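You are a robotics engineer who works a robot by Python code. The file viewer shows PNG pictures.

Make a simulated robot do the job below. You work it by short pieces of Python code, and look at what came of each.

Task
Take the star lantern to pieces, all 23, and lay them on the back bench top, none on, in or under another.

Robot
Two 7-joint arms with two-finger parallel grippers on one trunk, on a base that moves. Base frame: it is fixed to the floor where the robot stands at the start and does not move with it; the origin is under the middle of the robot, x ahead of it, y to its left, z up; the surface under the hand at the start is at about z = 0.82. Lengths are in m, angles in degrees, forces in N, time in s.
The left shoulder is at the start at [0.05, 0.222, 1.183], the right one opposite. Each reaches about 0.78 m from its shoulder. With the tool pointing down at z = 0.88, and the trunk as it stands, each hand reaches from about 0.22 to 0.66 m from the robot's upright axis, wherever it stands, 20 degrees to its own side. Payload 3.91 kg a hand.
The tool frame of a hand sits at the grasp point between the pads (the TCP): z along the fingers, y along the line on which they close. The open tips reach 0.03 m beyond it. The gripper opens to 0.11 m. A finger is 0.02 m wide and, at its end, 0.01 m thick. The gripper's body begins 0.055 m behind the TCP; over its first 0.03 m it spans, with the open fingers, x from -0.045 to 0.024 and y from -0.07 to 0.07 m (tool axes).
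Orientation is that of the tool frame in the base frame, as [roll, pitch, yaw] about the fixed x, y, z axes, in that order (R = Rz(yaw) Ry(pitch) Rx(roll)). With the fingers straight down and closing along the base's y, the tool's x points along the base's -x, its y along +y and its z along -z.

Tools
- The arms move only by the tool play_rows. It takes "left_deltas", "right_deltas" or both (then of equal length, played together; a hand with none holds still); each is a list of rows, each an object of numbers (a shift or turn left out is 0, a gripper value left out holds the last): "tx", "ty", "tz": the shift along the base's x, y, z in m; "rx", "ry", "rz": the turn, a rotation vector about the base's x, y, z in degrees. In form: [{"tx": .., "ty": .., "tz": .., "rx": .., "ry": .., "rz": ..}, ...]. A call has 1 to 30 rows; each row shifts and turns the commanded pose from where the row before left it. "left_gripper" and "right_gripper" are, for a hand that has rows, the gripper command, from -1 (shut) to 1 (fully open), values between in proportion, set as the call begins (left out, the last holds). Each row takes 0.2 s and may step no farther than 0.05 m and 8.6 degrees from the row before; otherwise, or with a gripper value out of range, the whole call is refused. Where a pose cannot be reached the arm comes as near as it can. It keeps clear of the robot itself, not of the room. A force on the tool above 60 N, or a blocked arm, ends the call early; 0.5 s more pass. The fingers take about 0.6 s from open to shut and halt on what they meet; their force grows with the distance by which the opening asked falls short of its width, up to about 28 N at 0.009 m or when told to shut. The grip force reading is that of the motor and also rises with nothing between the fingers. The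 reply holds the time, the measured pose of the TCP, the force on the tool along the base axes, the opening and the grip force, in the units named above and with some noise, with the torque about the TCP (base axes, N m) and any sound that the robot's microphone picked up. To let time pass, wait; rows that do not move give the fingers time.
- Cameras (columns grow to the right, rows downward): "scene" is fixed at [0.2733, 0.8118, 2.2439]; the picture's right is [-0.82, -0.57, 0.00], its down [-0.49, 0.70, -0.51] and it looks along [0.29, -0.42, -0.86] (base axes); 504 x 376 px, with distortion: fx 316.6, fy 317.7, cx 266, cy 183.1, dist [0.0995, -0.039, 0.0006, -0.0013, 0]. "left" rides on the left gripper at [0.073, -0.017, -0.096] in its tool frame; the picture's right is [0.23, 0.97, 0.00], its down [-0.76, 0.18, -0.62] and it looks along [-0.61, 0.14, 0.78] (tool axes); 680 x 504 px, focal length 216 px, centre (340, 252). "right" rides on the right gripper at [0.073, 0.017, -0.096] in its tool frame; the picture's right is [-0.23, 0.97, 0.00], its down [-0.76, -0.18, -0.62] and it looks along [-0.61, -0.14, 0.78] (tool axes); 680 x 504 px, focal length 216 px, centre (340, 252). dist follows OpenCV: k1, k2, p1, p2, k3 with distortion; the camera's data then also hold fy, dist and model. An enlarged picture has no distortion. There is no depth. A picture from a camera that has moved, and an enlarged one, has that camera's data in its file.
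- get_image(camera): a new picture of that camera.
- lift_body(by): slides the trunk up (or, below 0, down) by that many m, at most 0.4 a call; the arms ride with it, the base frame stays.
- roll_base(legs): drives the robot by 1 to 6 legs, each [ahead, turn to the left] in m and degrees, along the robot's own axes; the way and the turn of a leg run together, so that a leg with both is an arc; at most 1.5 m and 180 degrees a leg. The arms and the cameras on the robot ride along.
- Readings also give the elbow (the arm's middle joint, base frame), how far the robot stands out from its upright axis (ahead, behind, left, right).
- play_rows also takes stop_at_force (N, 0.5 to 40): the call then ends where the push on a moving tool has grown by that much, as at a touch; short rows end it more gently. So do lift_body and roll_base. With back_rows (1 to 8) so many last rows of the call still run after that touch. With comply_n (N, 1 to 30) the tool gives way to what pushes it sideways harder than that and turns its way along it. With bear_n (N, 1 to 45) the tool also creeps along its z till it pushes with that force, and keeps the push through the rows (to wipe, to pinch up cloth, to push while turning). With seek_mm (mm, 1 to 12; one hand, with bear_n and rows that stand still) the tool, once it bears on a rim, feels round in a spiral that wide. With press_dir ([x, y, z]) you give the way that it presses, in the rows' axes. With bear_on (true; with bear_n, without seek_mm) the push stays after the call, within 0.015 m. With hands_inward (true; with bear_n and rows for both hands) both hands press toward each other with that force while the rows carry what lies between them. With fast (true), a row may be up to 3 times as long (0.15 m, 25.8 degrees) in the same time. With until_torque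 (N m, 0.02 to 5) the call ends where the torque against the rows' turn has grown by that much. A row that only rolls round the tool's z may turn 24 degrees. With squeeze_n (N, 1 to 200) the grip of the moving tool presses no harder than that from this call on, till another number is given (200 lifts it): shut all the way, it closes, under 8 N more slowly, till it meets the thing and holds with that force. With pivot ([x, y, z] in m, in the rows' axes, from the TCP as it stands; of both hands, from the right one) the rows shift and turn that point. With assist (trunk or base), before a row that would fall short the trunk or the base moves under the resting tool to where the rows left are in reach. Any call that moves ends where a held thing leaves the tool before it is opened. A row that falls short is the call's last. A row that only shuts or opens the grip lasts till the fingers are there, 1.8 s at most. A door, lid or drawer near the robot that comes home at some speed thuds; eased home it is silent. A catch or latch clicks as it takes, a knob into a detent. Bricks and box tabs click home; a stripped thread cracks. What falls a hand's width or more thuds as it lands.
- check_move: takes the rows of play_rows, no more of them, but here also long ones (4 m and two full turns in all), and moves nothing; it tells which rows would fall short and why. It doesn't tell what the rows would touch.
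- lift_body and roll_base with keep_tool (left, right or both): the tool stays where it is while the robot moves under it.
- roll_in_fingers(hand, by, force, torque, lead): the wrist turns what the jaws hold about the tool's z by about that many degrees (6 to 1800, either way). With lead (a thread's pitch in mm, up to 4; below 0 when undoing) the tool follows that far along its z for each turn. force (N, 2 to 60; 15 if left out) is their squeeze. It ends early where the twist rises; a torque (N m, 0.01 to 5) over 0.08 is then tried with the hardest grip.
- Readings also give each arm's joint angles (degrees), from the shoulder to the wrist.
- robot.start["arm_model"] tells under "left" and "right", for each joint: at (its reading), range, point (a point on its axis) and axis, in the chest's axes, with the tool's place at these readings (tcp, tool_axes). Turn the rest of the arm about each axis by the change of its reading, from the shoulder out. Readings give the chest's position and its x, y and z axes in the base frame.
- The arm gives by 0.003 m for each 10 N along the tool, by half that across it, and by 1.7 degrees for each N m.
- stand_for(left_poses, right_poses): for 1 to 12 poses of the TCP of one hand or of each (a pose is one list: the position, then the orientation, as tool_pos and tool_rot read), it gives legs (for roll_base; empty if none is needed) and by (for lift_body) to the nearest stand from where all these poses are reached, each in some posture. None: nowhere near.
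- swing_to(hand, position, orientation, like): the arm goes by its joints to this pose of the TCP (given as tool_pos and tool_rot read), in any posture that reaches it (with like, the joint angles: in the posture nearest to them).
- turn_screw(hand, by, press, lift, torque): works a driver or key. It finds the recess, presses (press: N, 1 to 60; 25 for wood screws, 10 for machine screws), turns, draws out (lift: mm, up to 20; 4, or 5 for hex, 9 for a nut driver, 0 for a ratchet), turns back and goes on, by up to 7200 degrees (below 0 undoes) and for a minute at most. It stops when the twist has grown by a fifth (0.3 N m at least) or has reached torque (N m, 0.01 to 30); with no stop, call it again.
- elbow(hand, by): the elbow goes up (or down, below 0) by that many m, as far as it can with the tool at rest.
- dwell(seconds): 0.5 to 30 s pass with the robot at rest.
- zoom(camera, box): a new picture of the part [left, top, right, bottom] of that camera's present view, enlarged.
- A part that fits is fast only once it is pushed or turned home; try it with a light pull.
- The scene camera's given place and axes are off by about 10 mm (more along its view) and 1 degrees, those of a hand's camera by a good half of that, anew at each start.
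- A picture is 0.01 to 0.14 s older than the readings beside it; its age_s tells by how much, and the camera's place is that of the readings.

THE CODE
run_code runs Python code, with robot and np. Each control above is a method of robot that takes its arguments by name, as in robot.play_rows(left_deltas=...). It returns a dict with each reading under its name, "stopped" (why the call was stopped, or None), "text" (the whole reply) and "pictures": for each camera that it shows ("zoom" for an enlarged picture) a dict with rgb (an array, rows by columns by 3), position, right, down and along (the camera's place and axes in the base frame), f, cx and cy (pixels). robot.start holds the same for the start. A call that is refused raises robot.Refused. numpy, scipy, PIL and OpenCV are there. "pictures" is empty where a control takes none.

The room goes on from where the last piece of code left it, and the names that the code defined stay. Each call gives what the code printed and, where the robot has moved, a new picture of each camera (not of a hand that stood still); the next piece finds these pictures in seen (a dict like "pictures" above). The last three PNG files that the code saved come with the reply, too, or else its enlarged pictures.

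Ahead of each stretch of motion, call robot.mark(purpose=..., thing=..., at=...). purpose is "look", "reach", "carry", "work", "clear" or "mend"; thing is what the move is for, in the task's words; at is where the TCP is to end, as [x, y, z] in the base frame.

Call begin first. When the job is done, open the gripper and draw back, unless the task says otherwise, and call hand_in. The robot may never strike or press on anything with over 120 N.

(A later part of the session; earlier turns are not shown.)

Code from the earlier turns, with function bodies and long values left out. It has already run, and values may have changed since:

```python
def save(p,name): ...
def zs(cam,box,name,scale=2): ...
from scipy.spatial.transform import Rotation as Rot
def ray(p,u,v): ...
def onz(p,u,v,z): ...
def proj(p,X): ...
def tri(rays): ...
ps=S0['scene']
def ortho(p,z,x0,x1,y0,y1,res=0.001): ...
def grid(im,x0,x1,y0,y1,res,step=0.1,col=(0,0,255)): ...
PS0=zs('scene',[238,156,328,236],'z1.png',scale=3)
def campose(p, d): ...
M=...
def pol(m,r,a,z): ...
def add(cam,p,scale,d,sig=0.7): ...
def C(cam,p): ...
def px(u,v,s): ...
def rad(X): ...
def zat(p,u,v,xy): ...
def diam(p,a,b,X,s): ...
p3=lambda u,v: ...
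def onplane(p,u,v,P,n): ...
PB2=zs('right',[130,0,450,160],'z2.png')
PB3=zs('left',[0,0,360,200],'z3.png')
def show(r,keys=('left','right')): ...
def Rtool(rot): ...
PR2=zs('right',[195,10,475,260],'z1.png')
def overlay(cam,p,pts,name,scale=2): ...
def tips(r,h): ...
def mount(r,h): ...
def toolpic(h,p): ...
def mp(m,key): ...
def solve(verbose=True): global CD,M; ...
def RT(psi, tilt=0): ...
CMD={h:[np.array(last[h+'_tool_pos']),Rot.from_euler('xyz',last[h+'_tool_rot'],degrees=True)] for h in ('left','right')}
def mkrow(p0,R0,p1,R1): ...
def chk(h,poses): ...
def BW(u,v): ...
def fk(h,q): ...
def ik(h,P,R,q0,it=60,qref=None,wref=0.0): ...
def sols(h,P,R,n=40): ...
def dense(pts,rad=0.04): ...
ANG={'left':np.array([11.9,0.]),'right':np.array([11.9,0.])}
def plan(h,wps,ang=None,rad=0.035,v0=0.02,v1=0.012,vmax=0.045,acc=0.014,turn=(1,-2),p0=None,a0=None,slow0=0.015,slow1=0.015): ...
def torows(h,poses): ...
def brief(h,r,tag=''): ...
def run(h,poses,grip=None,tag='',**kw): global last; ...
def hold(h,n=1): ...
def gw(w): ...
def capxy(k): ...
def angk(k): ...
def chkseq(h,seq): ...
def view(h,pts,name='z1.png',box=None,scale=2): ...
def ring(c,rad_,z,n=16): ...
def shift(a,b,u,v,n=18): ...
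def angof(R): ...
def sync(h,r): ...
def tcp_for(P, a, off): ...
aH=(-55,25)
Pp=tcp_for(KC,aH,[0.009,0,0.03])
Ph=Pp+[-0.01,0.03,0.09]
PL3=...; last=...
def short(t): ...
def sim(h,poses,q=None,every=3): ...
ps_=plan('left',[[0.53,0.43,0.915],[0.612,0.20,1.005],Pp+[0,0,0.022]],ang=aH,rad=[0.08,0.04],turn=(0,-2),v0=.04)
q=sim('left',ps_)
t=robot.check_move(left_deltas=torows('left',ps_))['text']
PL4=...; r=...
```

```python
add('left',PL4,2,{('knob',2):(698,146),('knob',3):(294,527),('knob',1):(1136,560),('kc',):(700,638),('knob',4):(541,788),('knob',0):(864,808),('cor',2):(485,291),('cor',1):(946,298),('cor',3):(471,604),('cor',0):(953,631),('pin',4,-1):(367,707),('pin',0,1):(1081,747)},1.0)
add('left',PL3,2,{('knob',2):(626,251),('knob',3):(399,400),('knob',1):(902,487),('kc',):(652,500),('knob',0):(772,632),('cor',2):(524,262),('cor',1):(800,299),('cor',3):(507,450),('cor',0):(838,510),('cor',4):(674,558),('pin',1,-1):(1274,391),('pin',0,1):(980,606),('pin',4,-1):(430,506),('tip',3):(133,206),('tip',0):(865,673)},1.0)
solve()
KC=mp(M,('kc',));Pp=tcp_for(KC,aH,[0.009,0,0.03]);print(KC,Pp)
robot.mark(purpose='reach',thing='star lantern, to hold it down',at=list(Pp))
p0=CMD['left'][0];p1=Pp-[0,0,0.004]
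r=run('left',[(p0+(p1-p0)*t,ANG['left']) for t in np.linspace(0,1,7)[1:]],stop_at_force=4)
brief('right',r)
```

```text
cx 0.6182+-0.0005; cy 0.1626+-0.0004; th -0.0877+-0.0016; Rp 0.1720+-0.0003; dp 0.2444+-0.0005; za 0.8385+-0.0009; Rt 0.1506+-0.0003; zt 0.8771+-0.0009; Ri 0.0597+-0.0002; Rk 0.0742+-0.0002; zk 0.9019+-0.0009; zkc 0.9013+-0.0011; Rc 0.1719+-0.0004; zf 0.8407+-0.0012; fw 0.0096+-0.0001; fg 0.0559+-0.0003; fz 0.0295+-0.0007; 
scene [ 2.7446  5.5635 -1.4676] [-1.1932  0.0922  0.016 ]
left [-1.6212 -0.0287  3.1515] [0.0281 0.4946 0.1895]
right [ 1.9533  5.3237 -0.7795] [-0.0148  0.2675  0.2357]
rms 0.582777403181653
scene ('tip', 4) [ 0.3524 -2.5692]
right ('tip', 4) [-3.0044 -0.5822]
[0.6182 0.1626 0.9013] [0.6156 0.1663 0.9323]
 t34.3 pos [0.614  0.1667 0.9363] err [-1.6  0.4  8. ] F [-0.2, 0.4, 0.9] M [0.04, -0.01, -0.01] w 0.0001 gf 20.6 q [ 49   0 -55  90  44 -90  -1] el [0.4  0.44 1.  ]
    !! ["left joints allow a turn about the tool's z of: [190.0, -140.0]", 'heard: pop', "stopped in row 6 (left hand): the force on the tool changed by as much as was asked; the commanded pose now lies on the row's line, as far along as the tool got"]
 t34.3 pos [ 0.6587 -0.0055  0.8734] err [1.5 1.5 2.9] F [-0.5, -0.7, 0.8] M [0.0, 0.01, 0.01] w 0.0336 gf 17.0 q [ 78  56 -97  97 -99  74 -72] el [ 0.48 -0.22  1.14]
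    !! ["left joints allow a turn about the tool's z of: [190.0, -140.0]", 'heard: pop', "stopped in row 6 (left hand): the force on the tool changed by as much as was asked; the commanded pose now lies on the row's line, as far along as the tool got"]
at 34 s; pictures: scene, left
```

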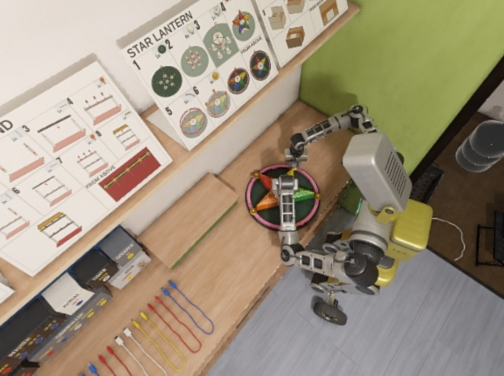

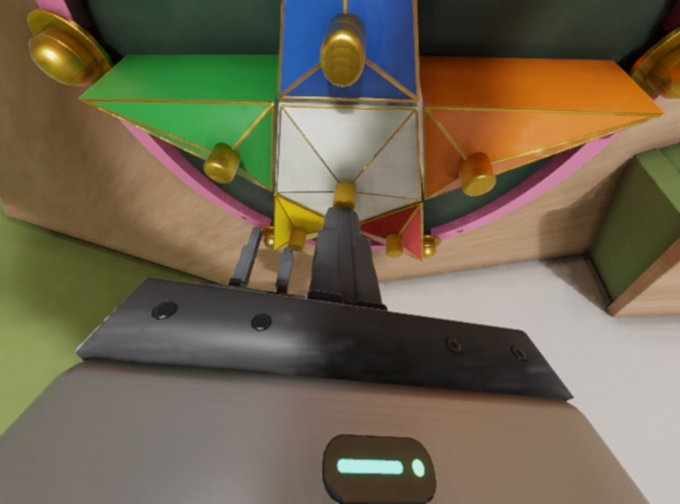

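```python
CMD['left']=[np.array([Pp[0],Pp[1],0.9355]),RT(*aH)];ANG['left']=np.array(aH,float)
CMD['right']=[np.array([0.6578,-0.006,0.8735]),RT(-53.4,0)];ANG['right']=np.array([-53.4,0.])
CH=[np.array(last['chest position']),np.array(last['chest axes']).T]
def wall(p): return (p[1]-(-0.389-0.093*(p[0]-0.364)))*0.996
def simmin(h,poses,q):
    m=9;zl=9;emax=0
    for p,a in poses:
        q,e,el=ik(h,p,RT(*a),q);m=min(m,wall(el)-0.062);zl=min(zl,el[2]);emax=max(emax,e)
    return q,round(m,3),round(zl,3),round(emax,4)
def swivel(h,q,dz):
    p,R,pts,_=fk(h,q);z0=pts[3][2];R=Rot.from_matrix(R);q=np.array(q,float)
    for i in range(300):
        p_,Rm,pts,axs=fk(h,q)
        if (pts[3][2]-z0-dz)*np.sign(dz)>=0: break
        J=np.concatenate([np.cross(axs,p_-pts).T,0.2*axs.T]);n=np.linalg.svd(J)[2][-1]
        d=sum(n[j]*np.cross(axs[j],pts[3]-pts[j]) for j in range(3))[2]
        q,_,_=ik(h,p,R,q+np.sign(d*dz)*n*1.0)
    return q
def P3(xy,z): return np.array([xy[0],xy[1],z])
def arcmid(k): return pol(M,M['Rp'],M['th']+np.radians(72*k+36),0)[:2]
Y,Rd,G=capxy(4),capxy(0),capxy(3)
kn=lambda k:mp(M,('knob',k))[:2]
seq=[('Ycap',BW(.045,-.375),.853,(-40,0)),('R',Rd,.876,(-5,8)),('Rcap',BW(.195,-.14),.858,(-5,8)),('G',G,.876,(20,0)),('Gcap',BW(-.02,-.375),.858,(-10,0)),
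('YR',arcmid(4),.86,(49,0)),('arc1',BW(.17,-.235),.853,(-5,0)),('GY',arcmid(3),.86,(-23,0)),('arc2',BW(.165,-.30),.853,(-5,0)),
('Yk',kn(4),.92,(-77,0)),('P2',BW(.12,-.465),.914,(-5,0)),('Rk',kn(0),.92,(-5,0)),('P1',BW(.145,-.375),.914,(-5,0)),('Gk',kn(3),.92,(31,0)),('P3',BW(0,-.455),.914,(-5,0))]
for dz in (0,-0.08,-0.12):
    q=np.array(last['right_joint angles']);q=swivel('right',q,dz) if dz else q
    p0,a0=CMD['right'][0],ANG['right'];print('dz',dz)
    for n,xy,z,a in seq:
        zt=max(z,p0[2])+0.05
        ps_=plan('right',[P3(p0,zt),P3(xy,zt),P3(xy,z)],ang=a,p0=p0,a0=a0)
        q,m,zl,e=simmin('right',ps_,q);print('  ',n,len(ps_),np.round(q),'wall',m,'elz',zl,e,np.round(fk('right',q)[2][3],2));p0,a0=P3(xy,z),a
```

```text
dz 0
   Ycap 11 [  75.   81. -100.   92.  -93.   65. -116.] wall 0.021 elz 1.147 0.0 [ 0.38 -0.3   1.16]
   R 15 [  79.   17.  -95.   51.  -99.   72. -127.] wall 0.022 elz 1.128 0.0 [ 0.55 -0.04  1.13]
   Rcap 9 [  77.   36.  -95.   58.  -98.   68. -139.] wall 0.199 elz 1.126 0.0 [ 0.53 -0.13  1.13]
   G 13 [  76.   52. -104.  135. -115.   79. -102.] wall 0.115 elz 1.13 0.0 [ 0.49 -0.21  1.13]
   Gcap 12 [  79.   92. -106.  108.  -99.   64. -140.] wall -0.001 elz 1.135 0.0 [ 0.33 -0.32  1.18]
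   YR 13 [  91.   41. -116.   73.  -89.   65. -172.] wall 0.002 elz 1.142 0.0799 [ 0.53 -0.16  1.18]
   arc1 11 [  88.   45. -118.   60.  -76.   64. -151.] wall 0.156 elz 1.154 0.0886 [ 0.52 -0.18  1.17]
   GY 11 [  98.   58. -129.  121. -104.   61.  -80.] wall 0.09 elz 1.171 0.0 [ 0.48 -0.23  1.19]
   arc2 11 [  89.   51. -122.   60.  -73.   62. -159.] wall 0.079 elz 1.171 0.0 [ 0.5  -0.2   1.17]
   Yk 15 [ 106.   37. -126.  102.  -82.   62.  -33.] wall 0.11 elz 1.177 0.0 [ 0.53 -0.14  1.24]
   P2 15 [  69.   76.  -79.   65.  -92.   79. -172.] wall 0.039 elz 1.17 0.0126 [ 0.4  -0.29  1.16]
   Rk 16 [  76.   28.  -83.   80. -102.   88. -112.] wall 0.039 elz 1.122 0.0119 [ 0.55 -0.09  1.12]
   P1 14 [  72.   66.  -80.   66.  -94.   82. -164.] wall 0.07 elz 1.127 0.0 [ 0.44 -0.26  1.15]
   Gk 14 [  73.   42.  -86.  117. -104.   90. -124.] wall 0.059 elz 1.117 0.0 [ 0.52 -0.16  1.12]
   P3 15 [  69.   98.  -87.   97.  -89.   72. -164.] wall -0.005 elz 1.122 0.0 [ 0.3  -0.32  1.19]
dz -0.08
   Ycap 11 [  36.   80.  -55.   92. -100.   72. -117.] wall 0.02 elz 1.065 0.0 [ 0.37 -0.3   1.13]
   R 15 [  67.   15.  -64.   51. -125.   84. -132.] wall 0.02 elz 1.076 0.0 [ 0.54 -0.03  1.08]
   Rcap 9 [  61.   33.  -61.   58. -121.   81. -143.] wall 0.207 elz 1.068 0.0 [ 0.52 -0.13  1.07]
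   G 13 [  42.   50.  -68.  135. -123.   98. -112.] wall 0.119 elz 1.038 0.0 [ 0.45 -0.21  1.04]
   Gcap 12 [  33.   92.  -61.  108.  -98.   62. -140.] wall 0.002 elz 1.041 0.0 [ 0.33 -0.32  1.18]
   YR 13 [  91.   40. -116.   73.  -89.   65. -172.] wall 0.004 elz 1.079 0.079 [ 0.53 -0.15  1.18]
   arc1 11 [  87.   45. -117.   60.  -76.   64. -151.] wall 0.156 elz 1.152 0.0833 [ 0.52 -0.18  1.16]
   GY 11 [  97.   59. -128.  121. -104.   61.  -80.] wall 0.089 elz 1.17 0.0 [ 0.48 -0.24  1.19]
   arc2 11 [  89.   51. -121.   60.  -73.   63. -159.] wall 0.079 elz 1.17 0.0 [ 0.5  -0.2   1.17]
   Yk 15 [ 105.   38. -125.  102.  -82.   63.  -33.] wall 0.11 elz 1.176 0.0 [ 0.53 -0.15  1.24]
   P2 15 [  69.   76.  -79.   65.  -92.   79. -172.] wall 0.039 elz 1.17 0.0126 [ 0.4  -0.29  1.16]
   Rk 16 [  76.   28.  -83.   80. -102.   88. -112.] wall 0.039 elz 1.122 0.0119 [ 0.55 -0.09  1.12]
   P1 14 [  72.   66.  -80.   66.  -94.   82. -164.] wall 0.07 elz 1.127 0.0 [ 0.44 -0.26  1.15]
   Gk 14 [  73.   42.  -86.  117. -104.   90. -124.] wall 0.059 elz 1.117 0.0 [ 0.52 -0.16  1.12]
   P3 15 [  69.   98.  -87.   97.  -89.   72. -164.] wall -0.005 elz 1.122 0.0 [ 0.3  -0.32  1.19]
dz -0.12
   Ycap 11 [  16.   75.  -29.   92. -105.   79. -119.] wall 0.021 elz 1.026 0.0 [ 0.36 -0.3   1.11]
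   R 15 [  63.   13.  -54.   51. -135.   88. -135.] wall 0.022 elz 1.048 0.0 [ 0.53 -0.02  1.06]
   Rcap 9 [  57.   30.  -49.   58. -130.   85. -146.] wall 0.218 elz 1.049 0.0 [ 0.51 -0.12  1.05]
   G 13 [  31.   46.  -56.  135. -127.  105. -117.] wall 0.129 elz 1.002 0.0 [ 0.42 -0.2   1.  ]
   Gcap 12 [   9.   93.  -39.  108.  -97.   61. -140.] wall 0.006 elz 1.004 0.0 [ 0.34 -0.32  1.19]
   YR 13 [  90.   39. -115.   74.  -90.   65. -172.] wall 0.006 elz 1.046 0.0879 [ 0.53 -0.15  1.18]
   arc1 11 [  87.   45. -116.   60.  -77.   64. -151.] wall 0.155 elz 1.149 0.0824 [ 0.52 -0.18  1.16]
   GY 11 [  96.   59. -127.  121. -105.   62.  -80.] wall 0.088 elz 1.169 0.0 [ 0.48 -0.24  1.19]
   arc2 11 [  88.   51. -120.   60.  -74.   63. -159.] wall 0.078 elz 1.169 0.0 [ 0.5  -0.21  1.17]
   Yk 15 [ 105.   38. -124.  102.  -83.   64.  -32.] wall 0.109 elz 1.175 0.0 [ 0.53 -0.15  1.23]
   P2 15 [  69.   76.  -79.   65.  -92.   79. -172.] wall 0.039 elz 1.17 0.0126 [ 0.4  -0.29  1.16]
   Rk 16 [  76.   28.  -83.   80. -102.   88. -112.] wall 0.039 elz 1.122 0.0119 [ 0.55 -0.09  1.12]
   P1 14 [  72.   66.  -80.   66.  -94.   82. -164.] wall 0.07 elz 1.127 0.0 [ 0.44 -0.26  1.15]
   Gk 14 [  73.   42.  -86.  117. -104.   90. -124.] wall 0.059 elz 1.117 0.0 [ 0.52 -0.16  1.12]
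   P3 15 [  69.   98.  -87.   97.  -89.   72. -164.] wall -0.005 elz 1.122 0.0 [ 0.3  -0.32  1.19]
at 34 s; pictures: none, as the robot has not moved
```

```python
B2=C('right',PB2);B3=C('left',PB3);Sc=C('scene',ps)
print('wall-floor R',[onz(B2,*px(*uv,2),0.0)[:2] for uv in [(612,505),(570,355),(531,212)]])
print('wall-floor L',[onz(B3,*px(*uv,2),0.0)[:2] for uv in [(500,145),(482,5)]])
print('wall-floor S',[onz(Sc,*p3(*uv),0)[:2] for uv in [(1020,614),(1110,678)]])
print('bench corner',onz(B2,*px(175,660,2),0.82),onz(Sc,*p3(895,301),0.82),onz(Sc,*p3(1128,440),0.82),onz(C('right',PR2),*((np.array([0,0]))),0.82))
q00=np.array(last['right_joint angles'])
us=[-0.14,-0.07,0,0.07,0.14,0.21];vs=[-0.22,-0.27,-0.32,-0.37,-0.42,-0.47]
print('     ',vs)
for u in us:
    row=[]
    for v in vs:
        xy=BW(u,v);p0=CMD['right'][0]
        ps_=plan('right',[P3(p0,.92),P3(xy,.92),P3(xy,.856)],ang=(-45,0))
        q,m,zl,e=simmin('right',ps_,q00);row.append('%.3f/%3d%s'%(m,q[1],'!' if e>1e-3 else ' '))
    print('%5.2f'%u,row)
```

```text
wall-floor R [array([ 0.4034, -0.4013]), array([ 0.2645, -0.388 ]), array([ 0.1515, -0.3762])]
wall-floor L [array([ 0.4007, -0.4   ]), array([ 0.3009, -0.3836])]
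wall-floor S [array([ 0.4145, -0.4089]), array([ 0.1484, -0.3801])]
bench corner [ 0.3644 -0.3883  0.82  ] [ 0.8995 -0.4336  0.82  ] [ 0.3689 -0.3845  0.82  ] [ 0.4195 -0.039   0.82  ]
      [-0.22, -0.27, -0.32, -0.37, -0.42, -0.47]
-0.14 ['0.022/ 80 ', '-0.001/ 91 ', '-0.010/101 ', '-0.011/109 ', '-0.011/115 ', '-0.011/118 ']
-0.07 ['0.036/ 75 ', '0.013/ 84 ', '-0.001/ 92 ', '-0.008/ 98 ', '-0.010/103 ', '-0.011/106 ']
 0.00 ['0.058/ 69 ', '0.034/ 76 ', '0.017/ 82 ', '0.007/ 88 ', '0.000/ 91 ', '-0.003/ 93 ']
 0.07 ['0.086/ 61 ', '0.062/ 67 ', '0.045/ 72 ', '0.032/ 76 ', '0.024/ 79 ', '0.020/ 81 ']
 0.14 ['0.110/ 51 ', '0.098/ 56 ', '0.082/ 60 ', '0.069/ 63 ', '0.058/ 65 ', '0.051/ 64 ']
 0.21 ['0.112/ 35 ', '0.110/ 39 ', '0.104/ 42 ', '0.095/ 40 ', '0.086/ 44!', '0.078/ 41!']
at 34 s; pictures: none, as the robot has not moved
```

```python
def wall(p): return (p[1]-(-0.396-0.097*(p[0]-0.364)))*0.995
def brief(h,r,tag=''):
    print(tag,h[0],'t%.1f'%r['clock'],np.array(r[h+'_tool_pos']),'err',np.round((np.array(r[h+'_tool_pos'])-CMD[h][0])*1000,1),'F',r[h+'_force'],'M',r[h+'_moment'],'w',r[h+'_grip_width'],'gf',r[h+'_gripper_force'],'q',np.round(r[h+'_joint angles']).astype(int),'el',np.round(r[h+'_elbow'],2))
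    ex=[l for l in r['text'].split('\n') if not l.startswith(('clock','left_','right_','trunk travel','robot x','stands out','chest','stops so far','left joints allow','right joints allow'))]
    if ex and tag!='-': print('    !!',ex)
def safe(h,poses,minwall=0.02):
    global CH
    CH=[np.array(last['chest position']),np.array(last['chest axes']).T]
    q,m,zl,e=simmin(h,poses,np.array(last[h+'_joint angles']))
    t=robot.check_move(**{h+'_deltas':torows(h,poses[:30])})['text']
    ok=t.startswith('every') and m>=minwall
    if not ok: raise RuntimeError('unsafe: %s | wall %s q %s e %s'%(t,m,np.round(q),e))
def touchdown(h,depth,n=None,f=3):
    p0=CMD[h][0].copy();n=n or max(2,int(np.ceil(depth/0.003)))
    r=run(h,[(p0-[0,0,depth*t],ANG[h].copy()) for t in np.linspace(0,1,n+1)[1:]],stop_at_force=f,tag='touch')
    return r
def run(h,poses,grip=None,tag='',**kw):
    global last
    for i in range(0,len(poses),30):
        part=poses[i:i+30];rows=torows(h,part)
        if grip is not None: kw[h+'_gripper']=grip
        r=robot.play_rows(**{h+'_deltas':rows},**kw);last=r
        CMD[h]=[part[-1][0].copy(),RT(*part[-1][1])];ANG[h]=np.array(part[-1][1],float)
        brief(h,r,tag)
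        if r['stopped']:
            if 'lies on the row' in r['text'] and 'stop_at_force' in kw: CMD[h][0][2]=r[h+'_tool_pos'][2]
            else: sync(h,r)
            break
    return r
xy=BW(0.068,-0.465);p0=CMD['right'][0]
ps_=plan('right',[P3(p0,0.925),P3(xy,0.915),P3(xy,0.861)],ang=(-45,0),v0=0.012)
safe('right',ps_)
robot.mark(purpose='carry',thing='gold cap from the yellow point',at=[*xy,0.852])
r=run('right',ps_)
if not r['stopped'] and r['right_grip_width']>0.02: r=touchdown('right',0.015)
```

```text
r t37.4 [ 0.6424 -0.3064  0.8584] err [-0.5  0.3 -2.6] F [0.5, -0.4, -1.0] M [0.03, 0.01, 0.0] w 0.0336 gf 17.0 q [  70   82  -94   74  -86   67 -132] el [ 0.38 -0.3   1.16]
touch r t38.9 [ 0.6432 -0.3074  0.8503] err [ 0.3 -0.7  4.3] F [-0.1, 0.3, 0.1] M [0.0, -0.02, 0.02] w 0.0336 gf 17.5 q [  69   81  -94   73  -86   65 -132] el [ 0.38 -0.3   1.16]
    !! ["stopped in row 5 (right hand): the force on the tool changed by as much as was asked; the commanded pose now lies on the row's line, as far along as the tool got"]
at 39 s; pictures: scene, right
```

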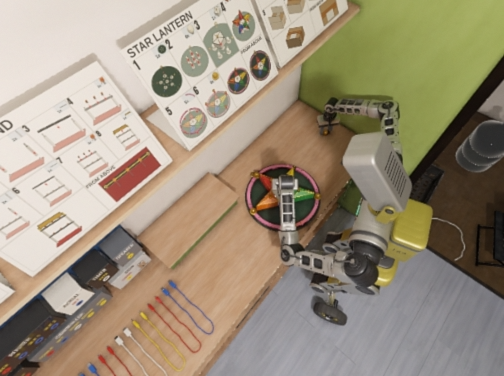

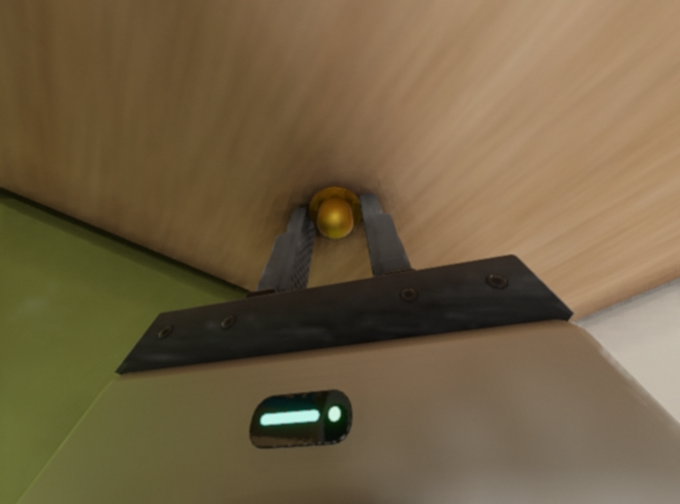

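```python
robot.mark(purpose='clear',thing='gold cap from the yellow point',at=list(CMD['right'][0]))
r=run('right',hold('right'),grip=gw(0.042))
robot.mark(purpose='work',thing='star lantern, held down',at=list(Pp))
r=run('left',hold('left',3),bear_n=12,bear_on=True,press_dir=[0,0,-1])
CMD['left'][0]=np.array(r['left_tool_pos'])
PS6=robot.zoom(camera='scene',box=[238,156,328,236])['pictures']['zoom']
overlay('scene',PS6,[mp(M,('pin',k,s)) for k in range(5) for s in(-1,1)]+[mp(M,('knob',k)) for k in range(5)],'z1.png',2)
for n,(u,v) in dict(greencap=(1244,569),orangecap=(335,779),redcap=(385,270),yknob=(836,290),pinR=(468,209),pinG=(1227,469),pinY=(1018,208),pinO=(411,869)).items():
    print(n,shift(PS0,PS6,u//3,v//3))
PL5=view('left',[mp(M,('kc',))]+[mp(M,('cor',k)) for k in range(5)],'z2.png',box=[240,140,440,290])
```

```text
r t39.4 [ 0.6432 -0.3073  0.8503] err [ 0.3 -0.6  0. ] F [0.0, 0.2, -0.1] M [-0.03, -0.02, 0.01] w 0.0417 gf 0.0 q [  69   81  -94   73  -86   65 -132] el [ 0.38 -0.3   1.16]
 l t40.2 [0.6139 0.1666 0.936 ] err [-1.7  0.3  0.5] F [-1.1, 1.9, 11.8] M [0.0, 0.0, 0.0] w 0.0001 gf 20.8 q [ 49   0 -55  90  44 -90  -1] el [0.4  0.44 1.  ]
greencap [0.03 0.17 0.96]
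orangecap [-0.09  0.08  0.99]
redcap [-0.06  0.04  0.99]
yknob [-1.89  0.04  0.43]
pinR [0.01 0.04 0.98]
pinG [-0.04  0.02  0.99]
pinY [-0.06  0.13  0.99]
pinO [-0.17  0.08  1.  ]
at 40 s; pictures: scene, right, z1.png, z2.png
```

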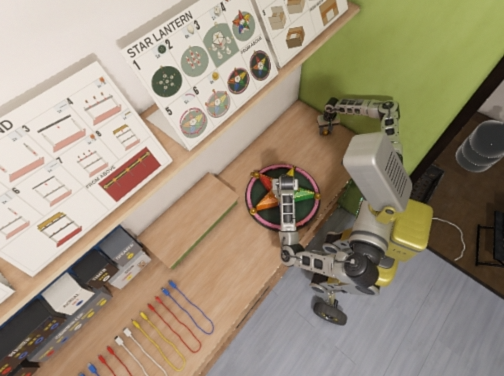

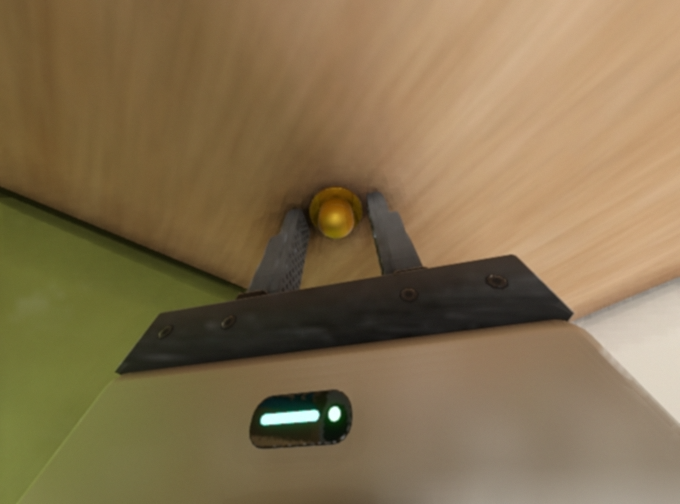

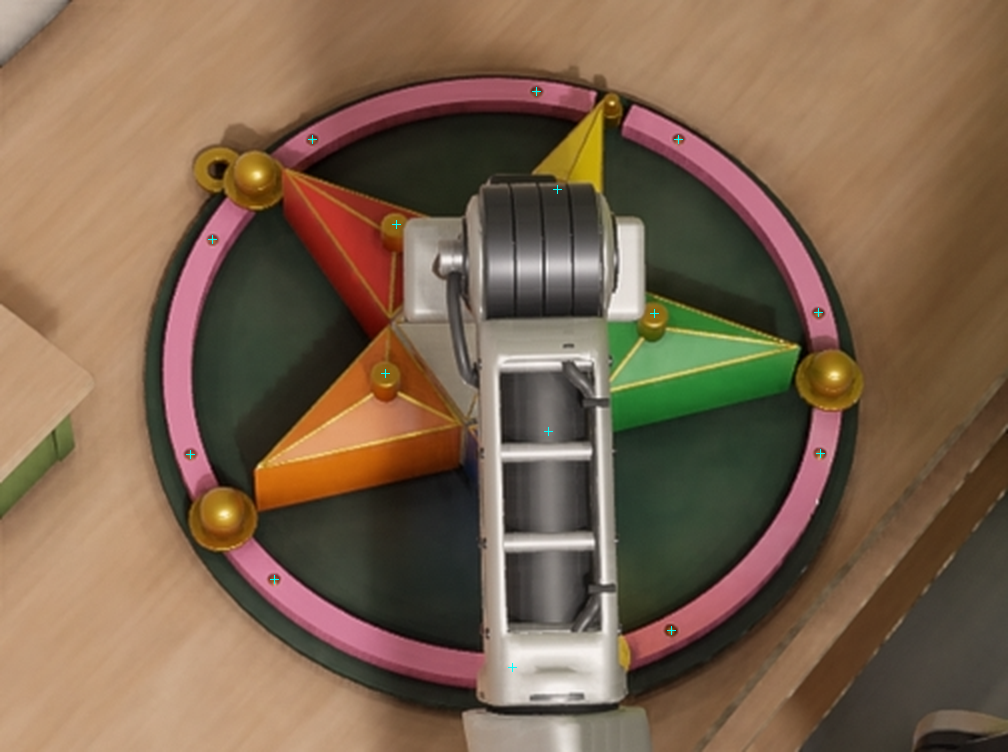

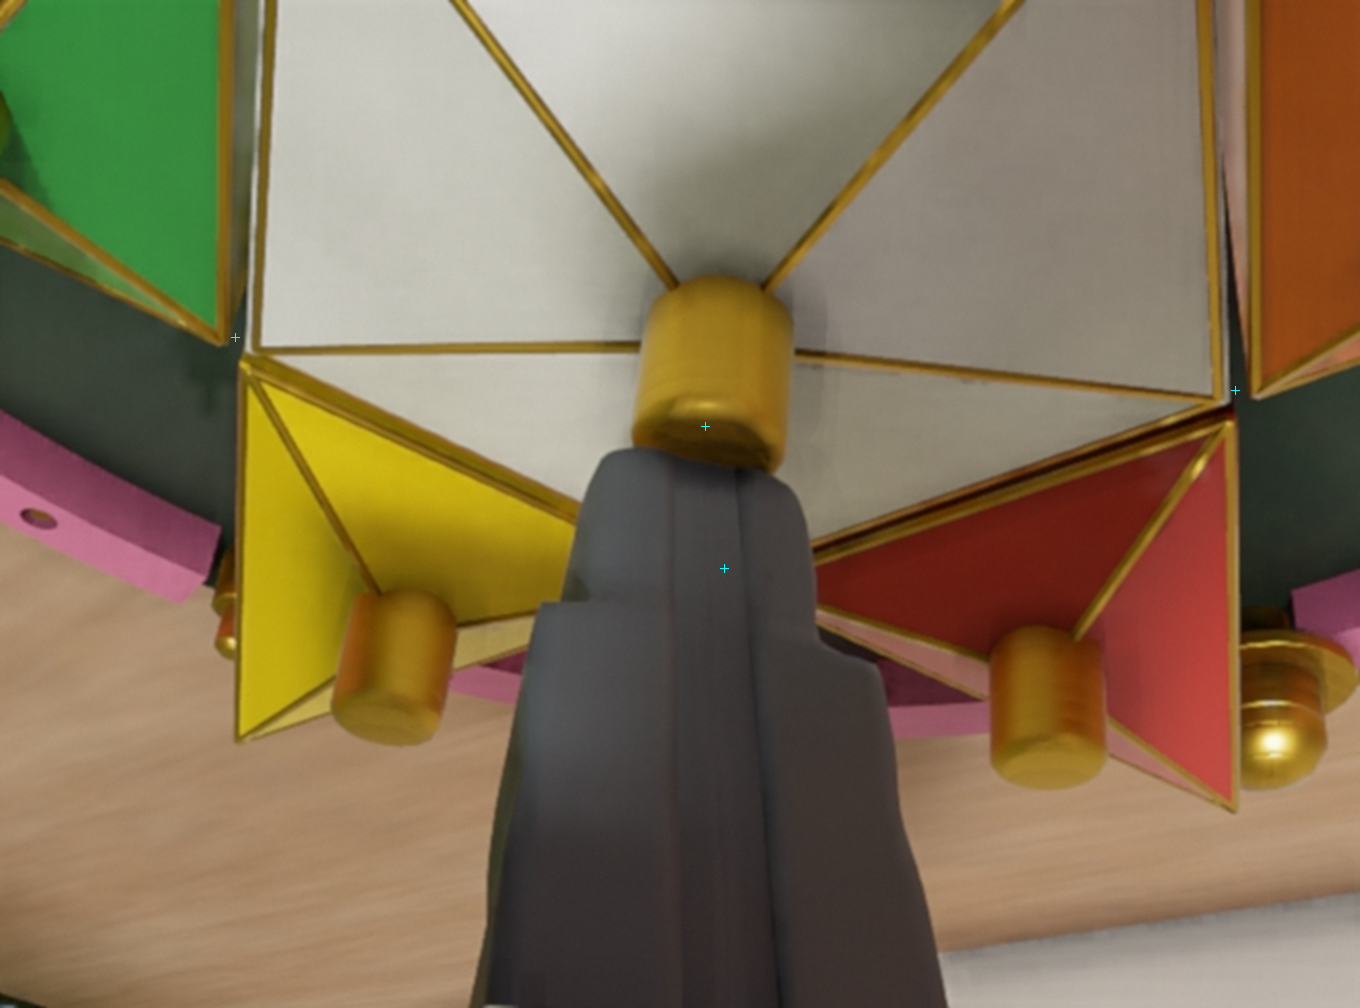

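```python
def moveto(h,xy,z,ang,zt,purpose,thing,grip=None,v0=0.025,v1=0.014,zt2=None,via=None,minwall=0.02,**kw):
    p0=CMD[h][0]
    wps=[P3(p0,zt)]+([np.array(v,float) for v in via] if via else [])+[P3(xy,zt if zt2 is None else zt2),P3(xy,z)]
    ps_=plan(h,wps,ang=ang,v0=v0,v1=v1,**kw)
    safe(h,ps_,minwall)
    robot.mark(purpose=purpose,thing=thing,at=[float(xy[0]),float(xy[1]),float(z)])
    r=run(h,ps_,grip=grip,tag=purpose)
    if r['stopped']: raise RuntimeError('stopped')
    return r
def close(h,wlo,whi,sq=20):
    r=run(h,hold(h),grip=-1,squeeze_n=sq,tag='close')
    if not wlo<r[h+'_grip_width']<whi: raise RuntimeError('grip width')
    return r
def pull(h,thing,dzs=(0.002,0.004,0.007,0.010)):
    p0=CMD[h][0].copy();robot.mark(purpose='work',thing=thing,at=[float(x) for x in p0+[0,0,dzs[-1]]])
    r=run(h,[(p0+[0,0,dz],ANG[h].copy()) for dz in dzs],tag='pull')
    o='left' if h=='right' else 'right';print('     other F',r[o+'_force'])
    return r
def release(h,w,thing):
    robot.mark(purpose='clear',thing=thing,at=[float(x) for x in CMD[h][0]])
    return run(h,hold(h),grip=gw(w),tag='open')
aR=(20,5);Rd=capxy(0)
P=tcp_for([*Rd,0.847],aR,[0,0,0.03])
r=moveto('right',P[:2],P[2],aR,0.925,'reach','gold cap at the red point',via=[[0.765,0.02,0.93]])
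r=close('right',0.018,0.028)
r=pull('right','gold cap at the red point')
```

```text
reach r t43.8 [0.7849 0.147  0.8762] err [-2.   0.4 -0.7] F [0.2, 0.5, 0.5] M [-0.03, 0.0, 0.02] w 0.0417 gf 0.1 q [  77   17  -89   48  -99   75 -156] el [ 0.55 -0.04  1.12]
close r t44.8 [0.7859 0.1472 0.8766] err [-1.   0.6 -0.3] F [0.0, 1.6, -0.1] M [-0.04, 0.03, -0.03] w 0.0207 gf 17.9 q [  77   17  -89   48  -99   75 -156] el [ 0.55 -0.04  1.12]
pull r t46.6 [0.7875 0.1468 0.8854] err [ 0.6  0.2 -1.5] F [-0.6, 0.1, 0.0] M [0.02, -0.02, -0.03] w 0.0206 gf 17.7 q [  78   18  -89   49  -99   76 -156] el [ 0.55 -0.04  1.12]
    !! ['heard: pop']
     other F [-0.7, 2.3, 11.6]
at 47 s; pictures: scene, right
```

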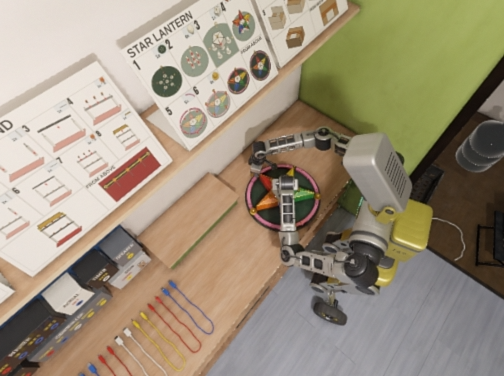

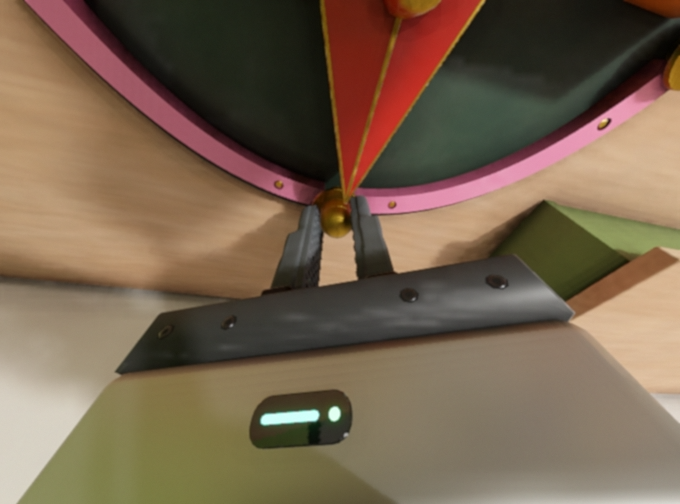

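```python
DZ=0.021
def settle(h,z):
    # after a descent: make sure the thing is within 2 mm of the bench
    return abs(last[h+'_tool_pos'][2]-z)
xy=BW(0.195,-0.14)
r=moveto('right',xy,0.8766-DZ+0.001,(0,5),0.925,'carry','gold cap from the red point',zt2=0.91,v0=0.012,v1=0.01)
r=release('right',0.04,'gold cap from the red point')
G=capxy(3)
r=moveto('right',G,0.877,(15,0),0.93,'reach','gold cap at the green point',via=[[0.60,-0.045,0.935]],rad=[0.035,0.08,0.035])
r=close('right',0.018,0.028)
r=pull('right','gold cap at the green point')
```

```text
carry r t48.9 [0.7988 0.0057 0.8575] err [-0.6  0.5  0.9] F [-0.4, -0.3, -0.4] M [-0.02, 0.02, -0.01] w 0.0206 gf 18.6 q [  74   34  -89   53  -99   72 -147] el [ 0.53 -0.12  1.12]
open r t49.5 [0.8007 0.0067 0.8568] err [1.3 1.5 0.2] F [0.5, 0.0, 0.1] M [0.0, -0.01, 0.02] w 0.0401 gf 0.1 q [  74   34  -88   53  -99   72 -148] el [ 0.54 -0.12  1.12]
reach r t53.3 [0.4693 0.0763 0.8775] err [-1.5  2.2  0.5] F [1.1, 0.5, -0.4] M [0.02, 0.0, 0.03] w 0.0401 gf 0.1 q [  70   52  -98  135 -115   82  -98] el [ 0.49 -0.21  1.11]
close r t54.7 [0.4697 0.0748 0.877 ] err [-1.1  0.7  0. ] F [0.0, -2.5, -0.4] M [0.0, 0.01, 0.03] w 0.0209 gf 16.9 q [  70   52  -98  135 -116   82  -98] el [ 0.48 -0.21  1.12]
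pull r t55.8 [0.4708 0.075  0.887 ] err [0.  0.9 0. ] F [0.2, 0.3, -0.4] M [-0.02, -0.02, 0.0] w 0.0209 gf 16.7 q [  71   53  -97  136 -114   83  -98] el [ 0.49 -0.21  1.12]
    !! ['heard: pop']
     other F [-0.4, 1.2, 12.2]
at 56 s; pictures: scene, right
```

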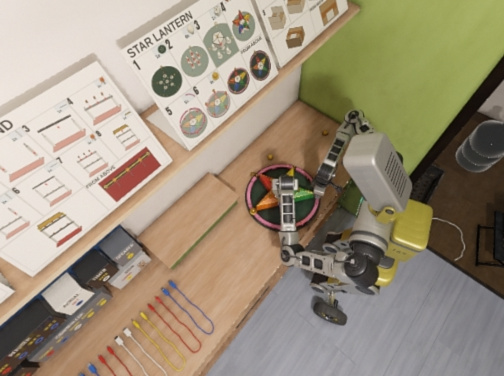

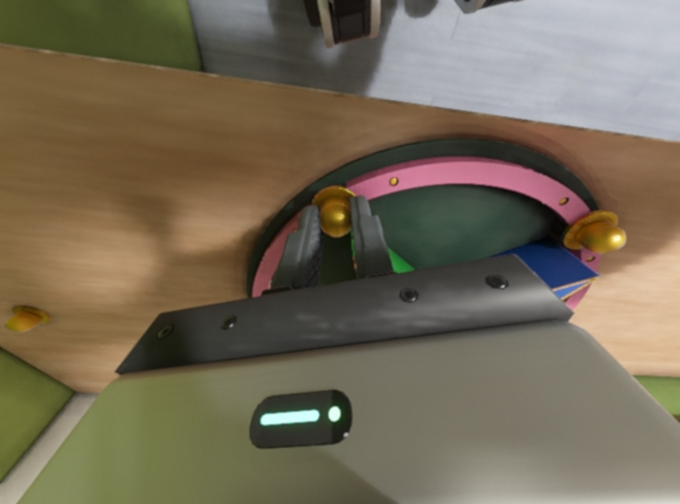

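```python
xy=BW(0.088,-0.395)
r=moveto('right',xy,0.877-DZ+0.001,(-35,0),0.93,'carry','gold cap from the green point',zt2=0.915,v0=0.012,v1=0.01)
r=release('right',0.036,'gold cap from the green point')
A=arcmid(3);psi=angk(3)+36+90-360
print(A,psi)
r=moveto('right',A,0.861,(psi,0),0.925,'reach','pink arc between green and yellow',zt2=0.91)
r=close('right',0.011,0.019)
r=pull('right','pink arc between green and yellow',dzs=(0.002,0.004,0.007,0.010))
PR6=view('right',[mp(M,('pin',3,1)),mp(M,('pin',4,-1))],box=[190,0,490,330])
```

```text
carry r t59.0 [ 0.6697 -0.2382  0.8561] err [ 0.4  0.7 -0.9] F [0.0, 0.5, 0.1] M [0.02, -0.01, -0.01] w 0.0209 gf 16.4 q [  69   75  -91   78  -91   69 -130] el [ 0.41 -0.29  1.15]
open r t59.6 [ 0.6687 -0.2384  0.8568] err [-0.6  0.5 -0.2] F [-1.6, -0.1, 0.1] M [-0.02, -0.01, 0.02] w 0.0358 gf 0.0 q [  69   75  -91   78  -91   69 -131] el [ 0.41 -0.29  1.15]
[0.5509 0.0042] -23.024503555615922
reach r t62.3 [0.5496 0.0052 0.8605] err [-1.3  1.  -0.5] F [-1.0, 0.4, 0.0] M [0.01, -0.02, 0.01] w 0.0358 gf 0.1 q [  69   64  -94  121 -111   75  -84] el [ 0.45 -0.25  1.13]
close r t63.5 [0.5496 0.0053 0.8607] err [-1.3  1.1 -0.3] F [1.4, 1.5, 0.1] M [0.03, 0.03, -0.03] w 0.0141 gf 18.2 q [  69   64  -94  121 -110   75  -85] el [ 0.45 -0.25  1.13]
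pull r t64.7 [0.5496 0.0037 0.8709] err [-1.3 -0.5 -0.1] F [0.5, 0.2, -0.1] M [0.01, -0.02, -0.05] w 0.0141 gf 17.7 q [  70   65  -93  122 -109   77  -85] el [ 0.45 -0.25  1.13]
     other F [-0.5, 2.4, 12.4]
at 65 s; pictures: scene, right, z1.png
```

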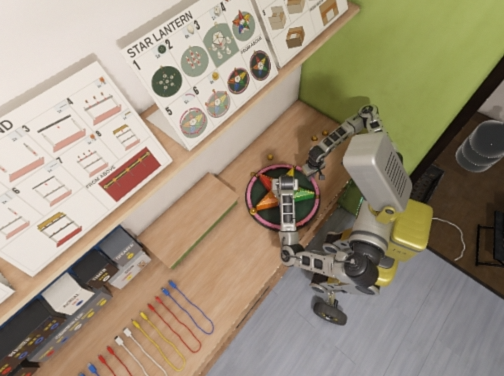

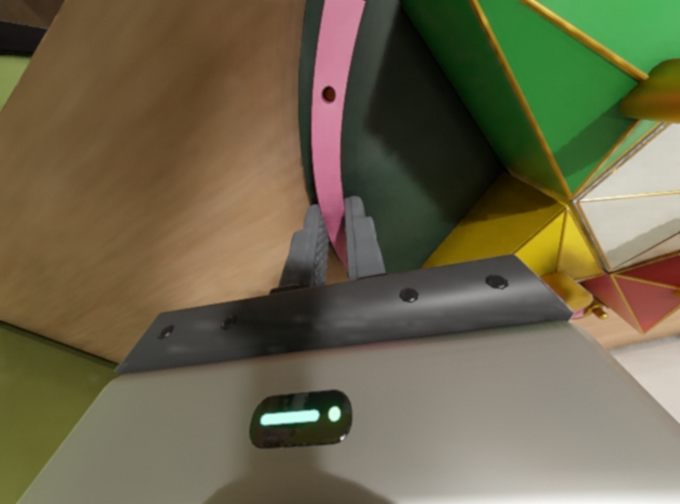

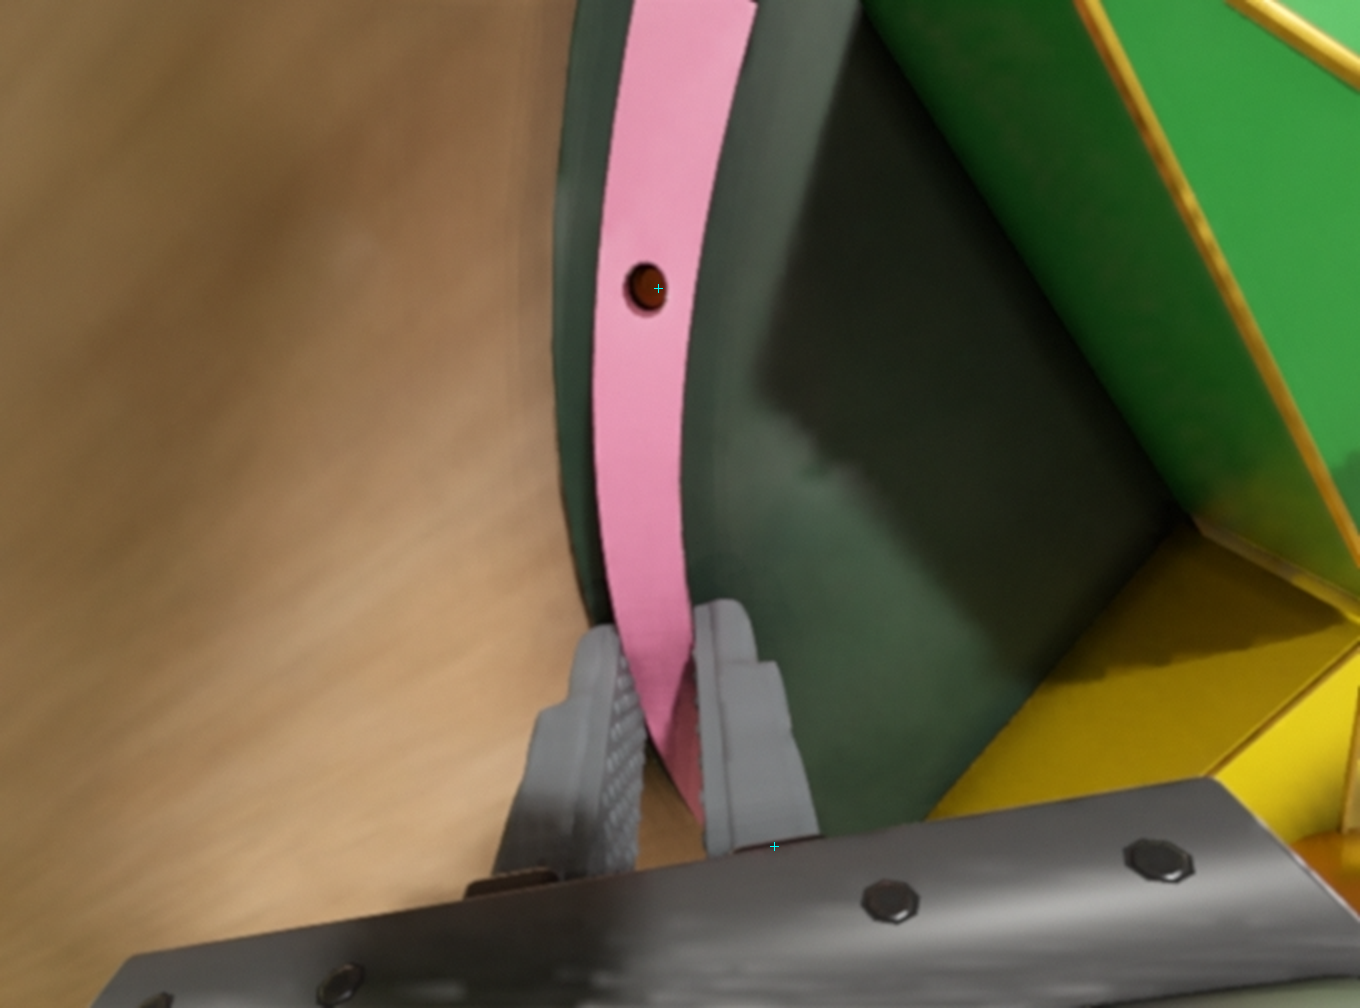

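```python
xy=BW(0.165,-0.302)
r=moveto('right',xy,0.859,(-6,0),0.925,'carry','pink arc between green and yellow',zt2=0.905,v0=0.012,v1=0.012)
r=touchdown('right',0.012)
zplace=r['right_tool_pos'][2];print('drop',0.8607-zplace)
r=release('right',0.032,'pink arc between green and yellow')
A=arcmid(4);psi=angk(4)+36+90-360;print(A,psi)
print(short(chkseq('right',[(P3(xy,.92),(-6,0)),(P3(A,.92),(psi,0)),(P3(A,.861),(psi,0))])))
print(short(chkseq('right',[(P3(xy,.92),(-6,0)),(P3(A,.92),(psi-180,0)),(P3(A,.861),(psi-180,0))])))
```

```text
carry r t67.5 [ 0.7528 -0.1536  0.8601] err [-1.8 -0.2  1.1] F [0.4, -0.1, 0.0] M [-0.01, 0.02, -0.01] w 0.0141 gf 18.4 q [  73   54  -89   60  -92   74 -156] el [ 0.48 -0.22  1.13]
touch r t68.9 [ 0.7539 -0.153   0.8514] err [-0.7  0.4  4.4] F [0.0, 0.1, 0.4] M [0.0, 0.02, -0.01] w 0.0141 gf 18.4 q [  72   54  -89   59  -92   74 -157] el [ 0.49 -0.22  1.12]
    !! ["stopped in row 4 (right hand): the force on the tool changed by as much as was asked; the commanded pose now lies on the row's line, as far along as the tool got"]
drop 0.009299999999999975
open r t69.6 [ 0.7541 -0.1533  0.8514] err [-0.5  0.1  0. ] F [0.6, -0.1, 0.7] M [-0.05, -0.02, 0.03] w 0.0318 gf 0.0 q [  72   54  -88   59  -92   74 -157] el [ 0.49 -0.22  1.12]
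[0.748  0.0496] 48.97549644438408
: row 2, 3 (row 2: joint 7 at its end (1 is at the shoulder); short by 0.063 m and 
OK
at 70 s; pictures: scene, right
```

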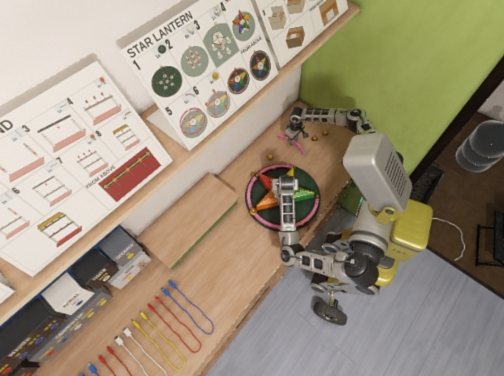

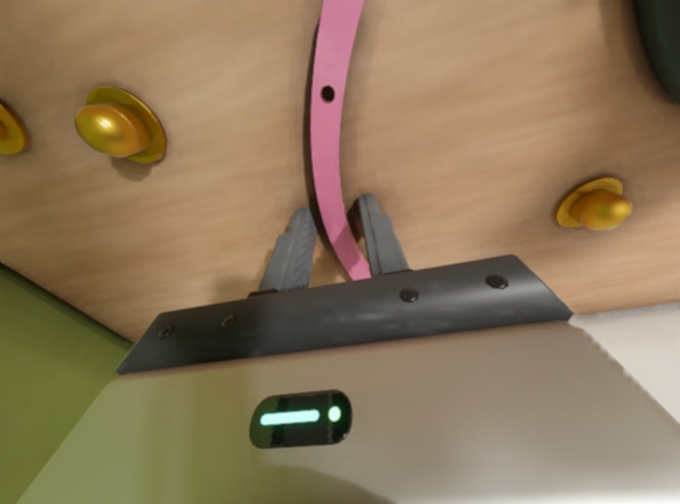

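```python
DP=0.010
r=moveto('right',A,0.861,(psi-180,0),0.915,'reach','pink arc between yellow and red',turn=(1,-3) if False else (1,-2),rad=0.025)
r=close('right',0.011,0.019);zg=r['right_tool_pos'][2]
r=pull('right','pink arc between yellow and red')
print(r['right_force'])
```

```text
reach r t74.2 [0.7469 0.0489 0.8609] err [-1.1 -0.7 -0.1] F [-0.4, -0.1, 0.2] M [-0.01, -0.01, -0.02] w 0.0318 gf 0.0 q [ 74  35 -88  67 -99  78  -5] el [ 0.53 -0.13  1.11]
close r t75.3 [0.7468 0.0494 0.8611] err [-1.2 -0.2  0.1] F [-2.1, 1.1, -0.3] M [0.02, 0.03, 0.02] w 0.014 gf 16.7 q [ 74  36 -88  67 -99  78  -5] el [ 0.53 -0.13  1.11]
pull r t76.6 [0.7456 0.0488 0.8719] err [-2.4 -0.8  0.9] F [0.2, 0.1, 0.1] M [0.0, 0.01, 0.0] w 0.014 gf 15.8 q [ 75  36 -88  68 -99  79  -4] el [ 0.53 -0.13  1.12]
     other F [-1.2, 1.8, 11.3]
[0.2, 0.1, 0.1]
at 77 s; pictures: scene, right
```

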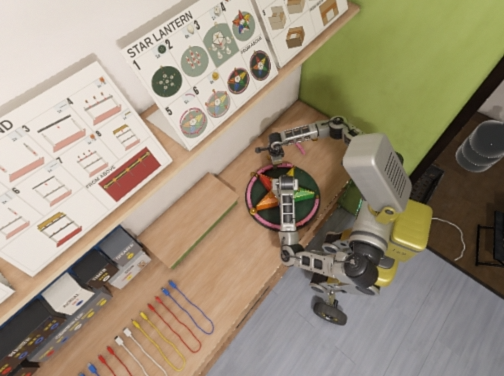

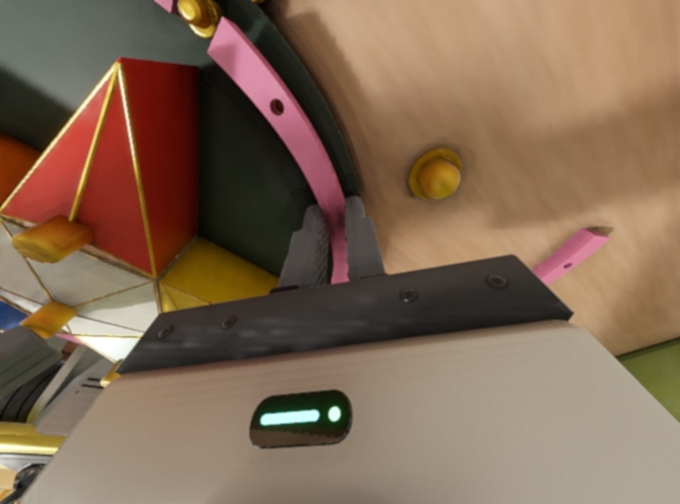

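```python
xy=BW(0.172,-0.238)
r=moveto('right',xy,0.8611-DP+0.0008,(-186,0),0.925,'carry','pink arc between yellow and red',zt2=0.91,v0=0.012,v1=0.01,rad=0.03)
r=release('right',0.034,'pink arc between yellow and red')
aB=(-72,22)
HB=pol(M,0.105,M['th']+np.radians(108),0.830)
P=tcp_for(HB,aB,[0.009,0,0.032]);print(P)
CMD['left'][0]=np.array([0.6156,0.1663,0.9335])
r=moveto('left',P[:2],P[2]+0.007,aB,0.965,'reach','star lantern plate, to hold it down',v1=0.012,rad=0.022,zt2=0.955)
robot.mark(purpose='work',thing='star lantern plate, held down',at=[float(x) for x in P])
r=run('left',hold('left',3),bear_n=18,bear_on=True,press_dir=[0,0,-1])
PL5=view('left',[HB],'z2.png',box=[140,60,540,356],scale=1)
```

```text
carry r t79.3 [ 0.7674 -0.0902  0.8526] err [-0.   0.1  0.7] F [-0.7, -0.7, 2.4] M [-0.03, 0.01, -0.02] w 0.014 gf 16.4 q [ 71  47 -84  58 -97  76  30] el [ 0.51 -0.19  1.11]
open r t79.9 [ 0.7668 -0.09    0.8501] err [-0.6  0.3 -1.8] F [0.0, 0.7, -0.3] M [0.0, 0.02, 0.0] w 0.0341 gf 0.1 q [ 71  46 -84  58 -97  76  30] el [ 0.5  -0.19  1.11]
[0.5935 0.2683 0.863 ]
reach l t81.9 [0.5927 0.2669 0.8657] err [-0.8 -1.4 -4.3] F [0.4, -0.4, -0.8] M [0.0, -0.03, 0.0] w 0.0001 gf 21.2 q [ 42  16 -53  93  54 -87 -28] el [0.36 0.51 0.97]
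 l t82.8 [0.5925 0.2669 0.8595] err [ -1.   -1.4 -10.5] F [-5.1, 2.4, 18.1] M [0.05, 0.12, 0.01] w 0.0001 gf 21.0 q [ 42  16 -53  93  54 -86 -29] el [0.35 0.52 0.97]
at 83 s; pictures: scene, right, left, z2.png
```

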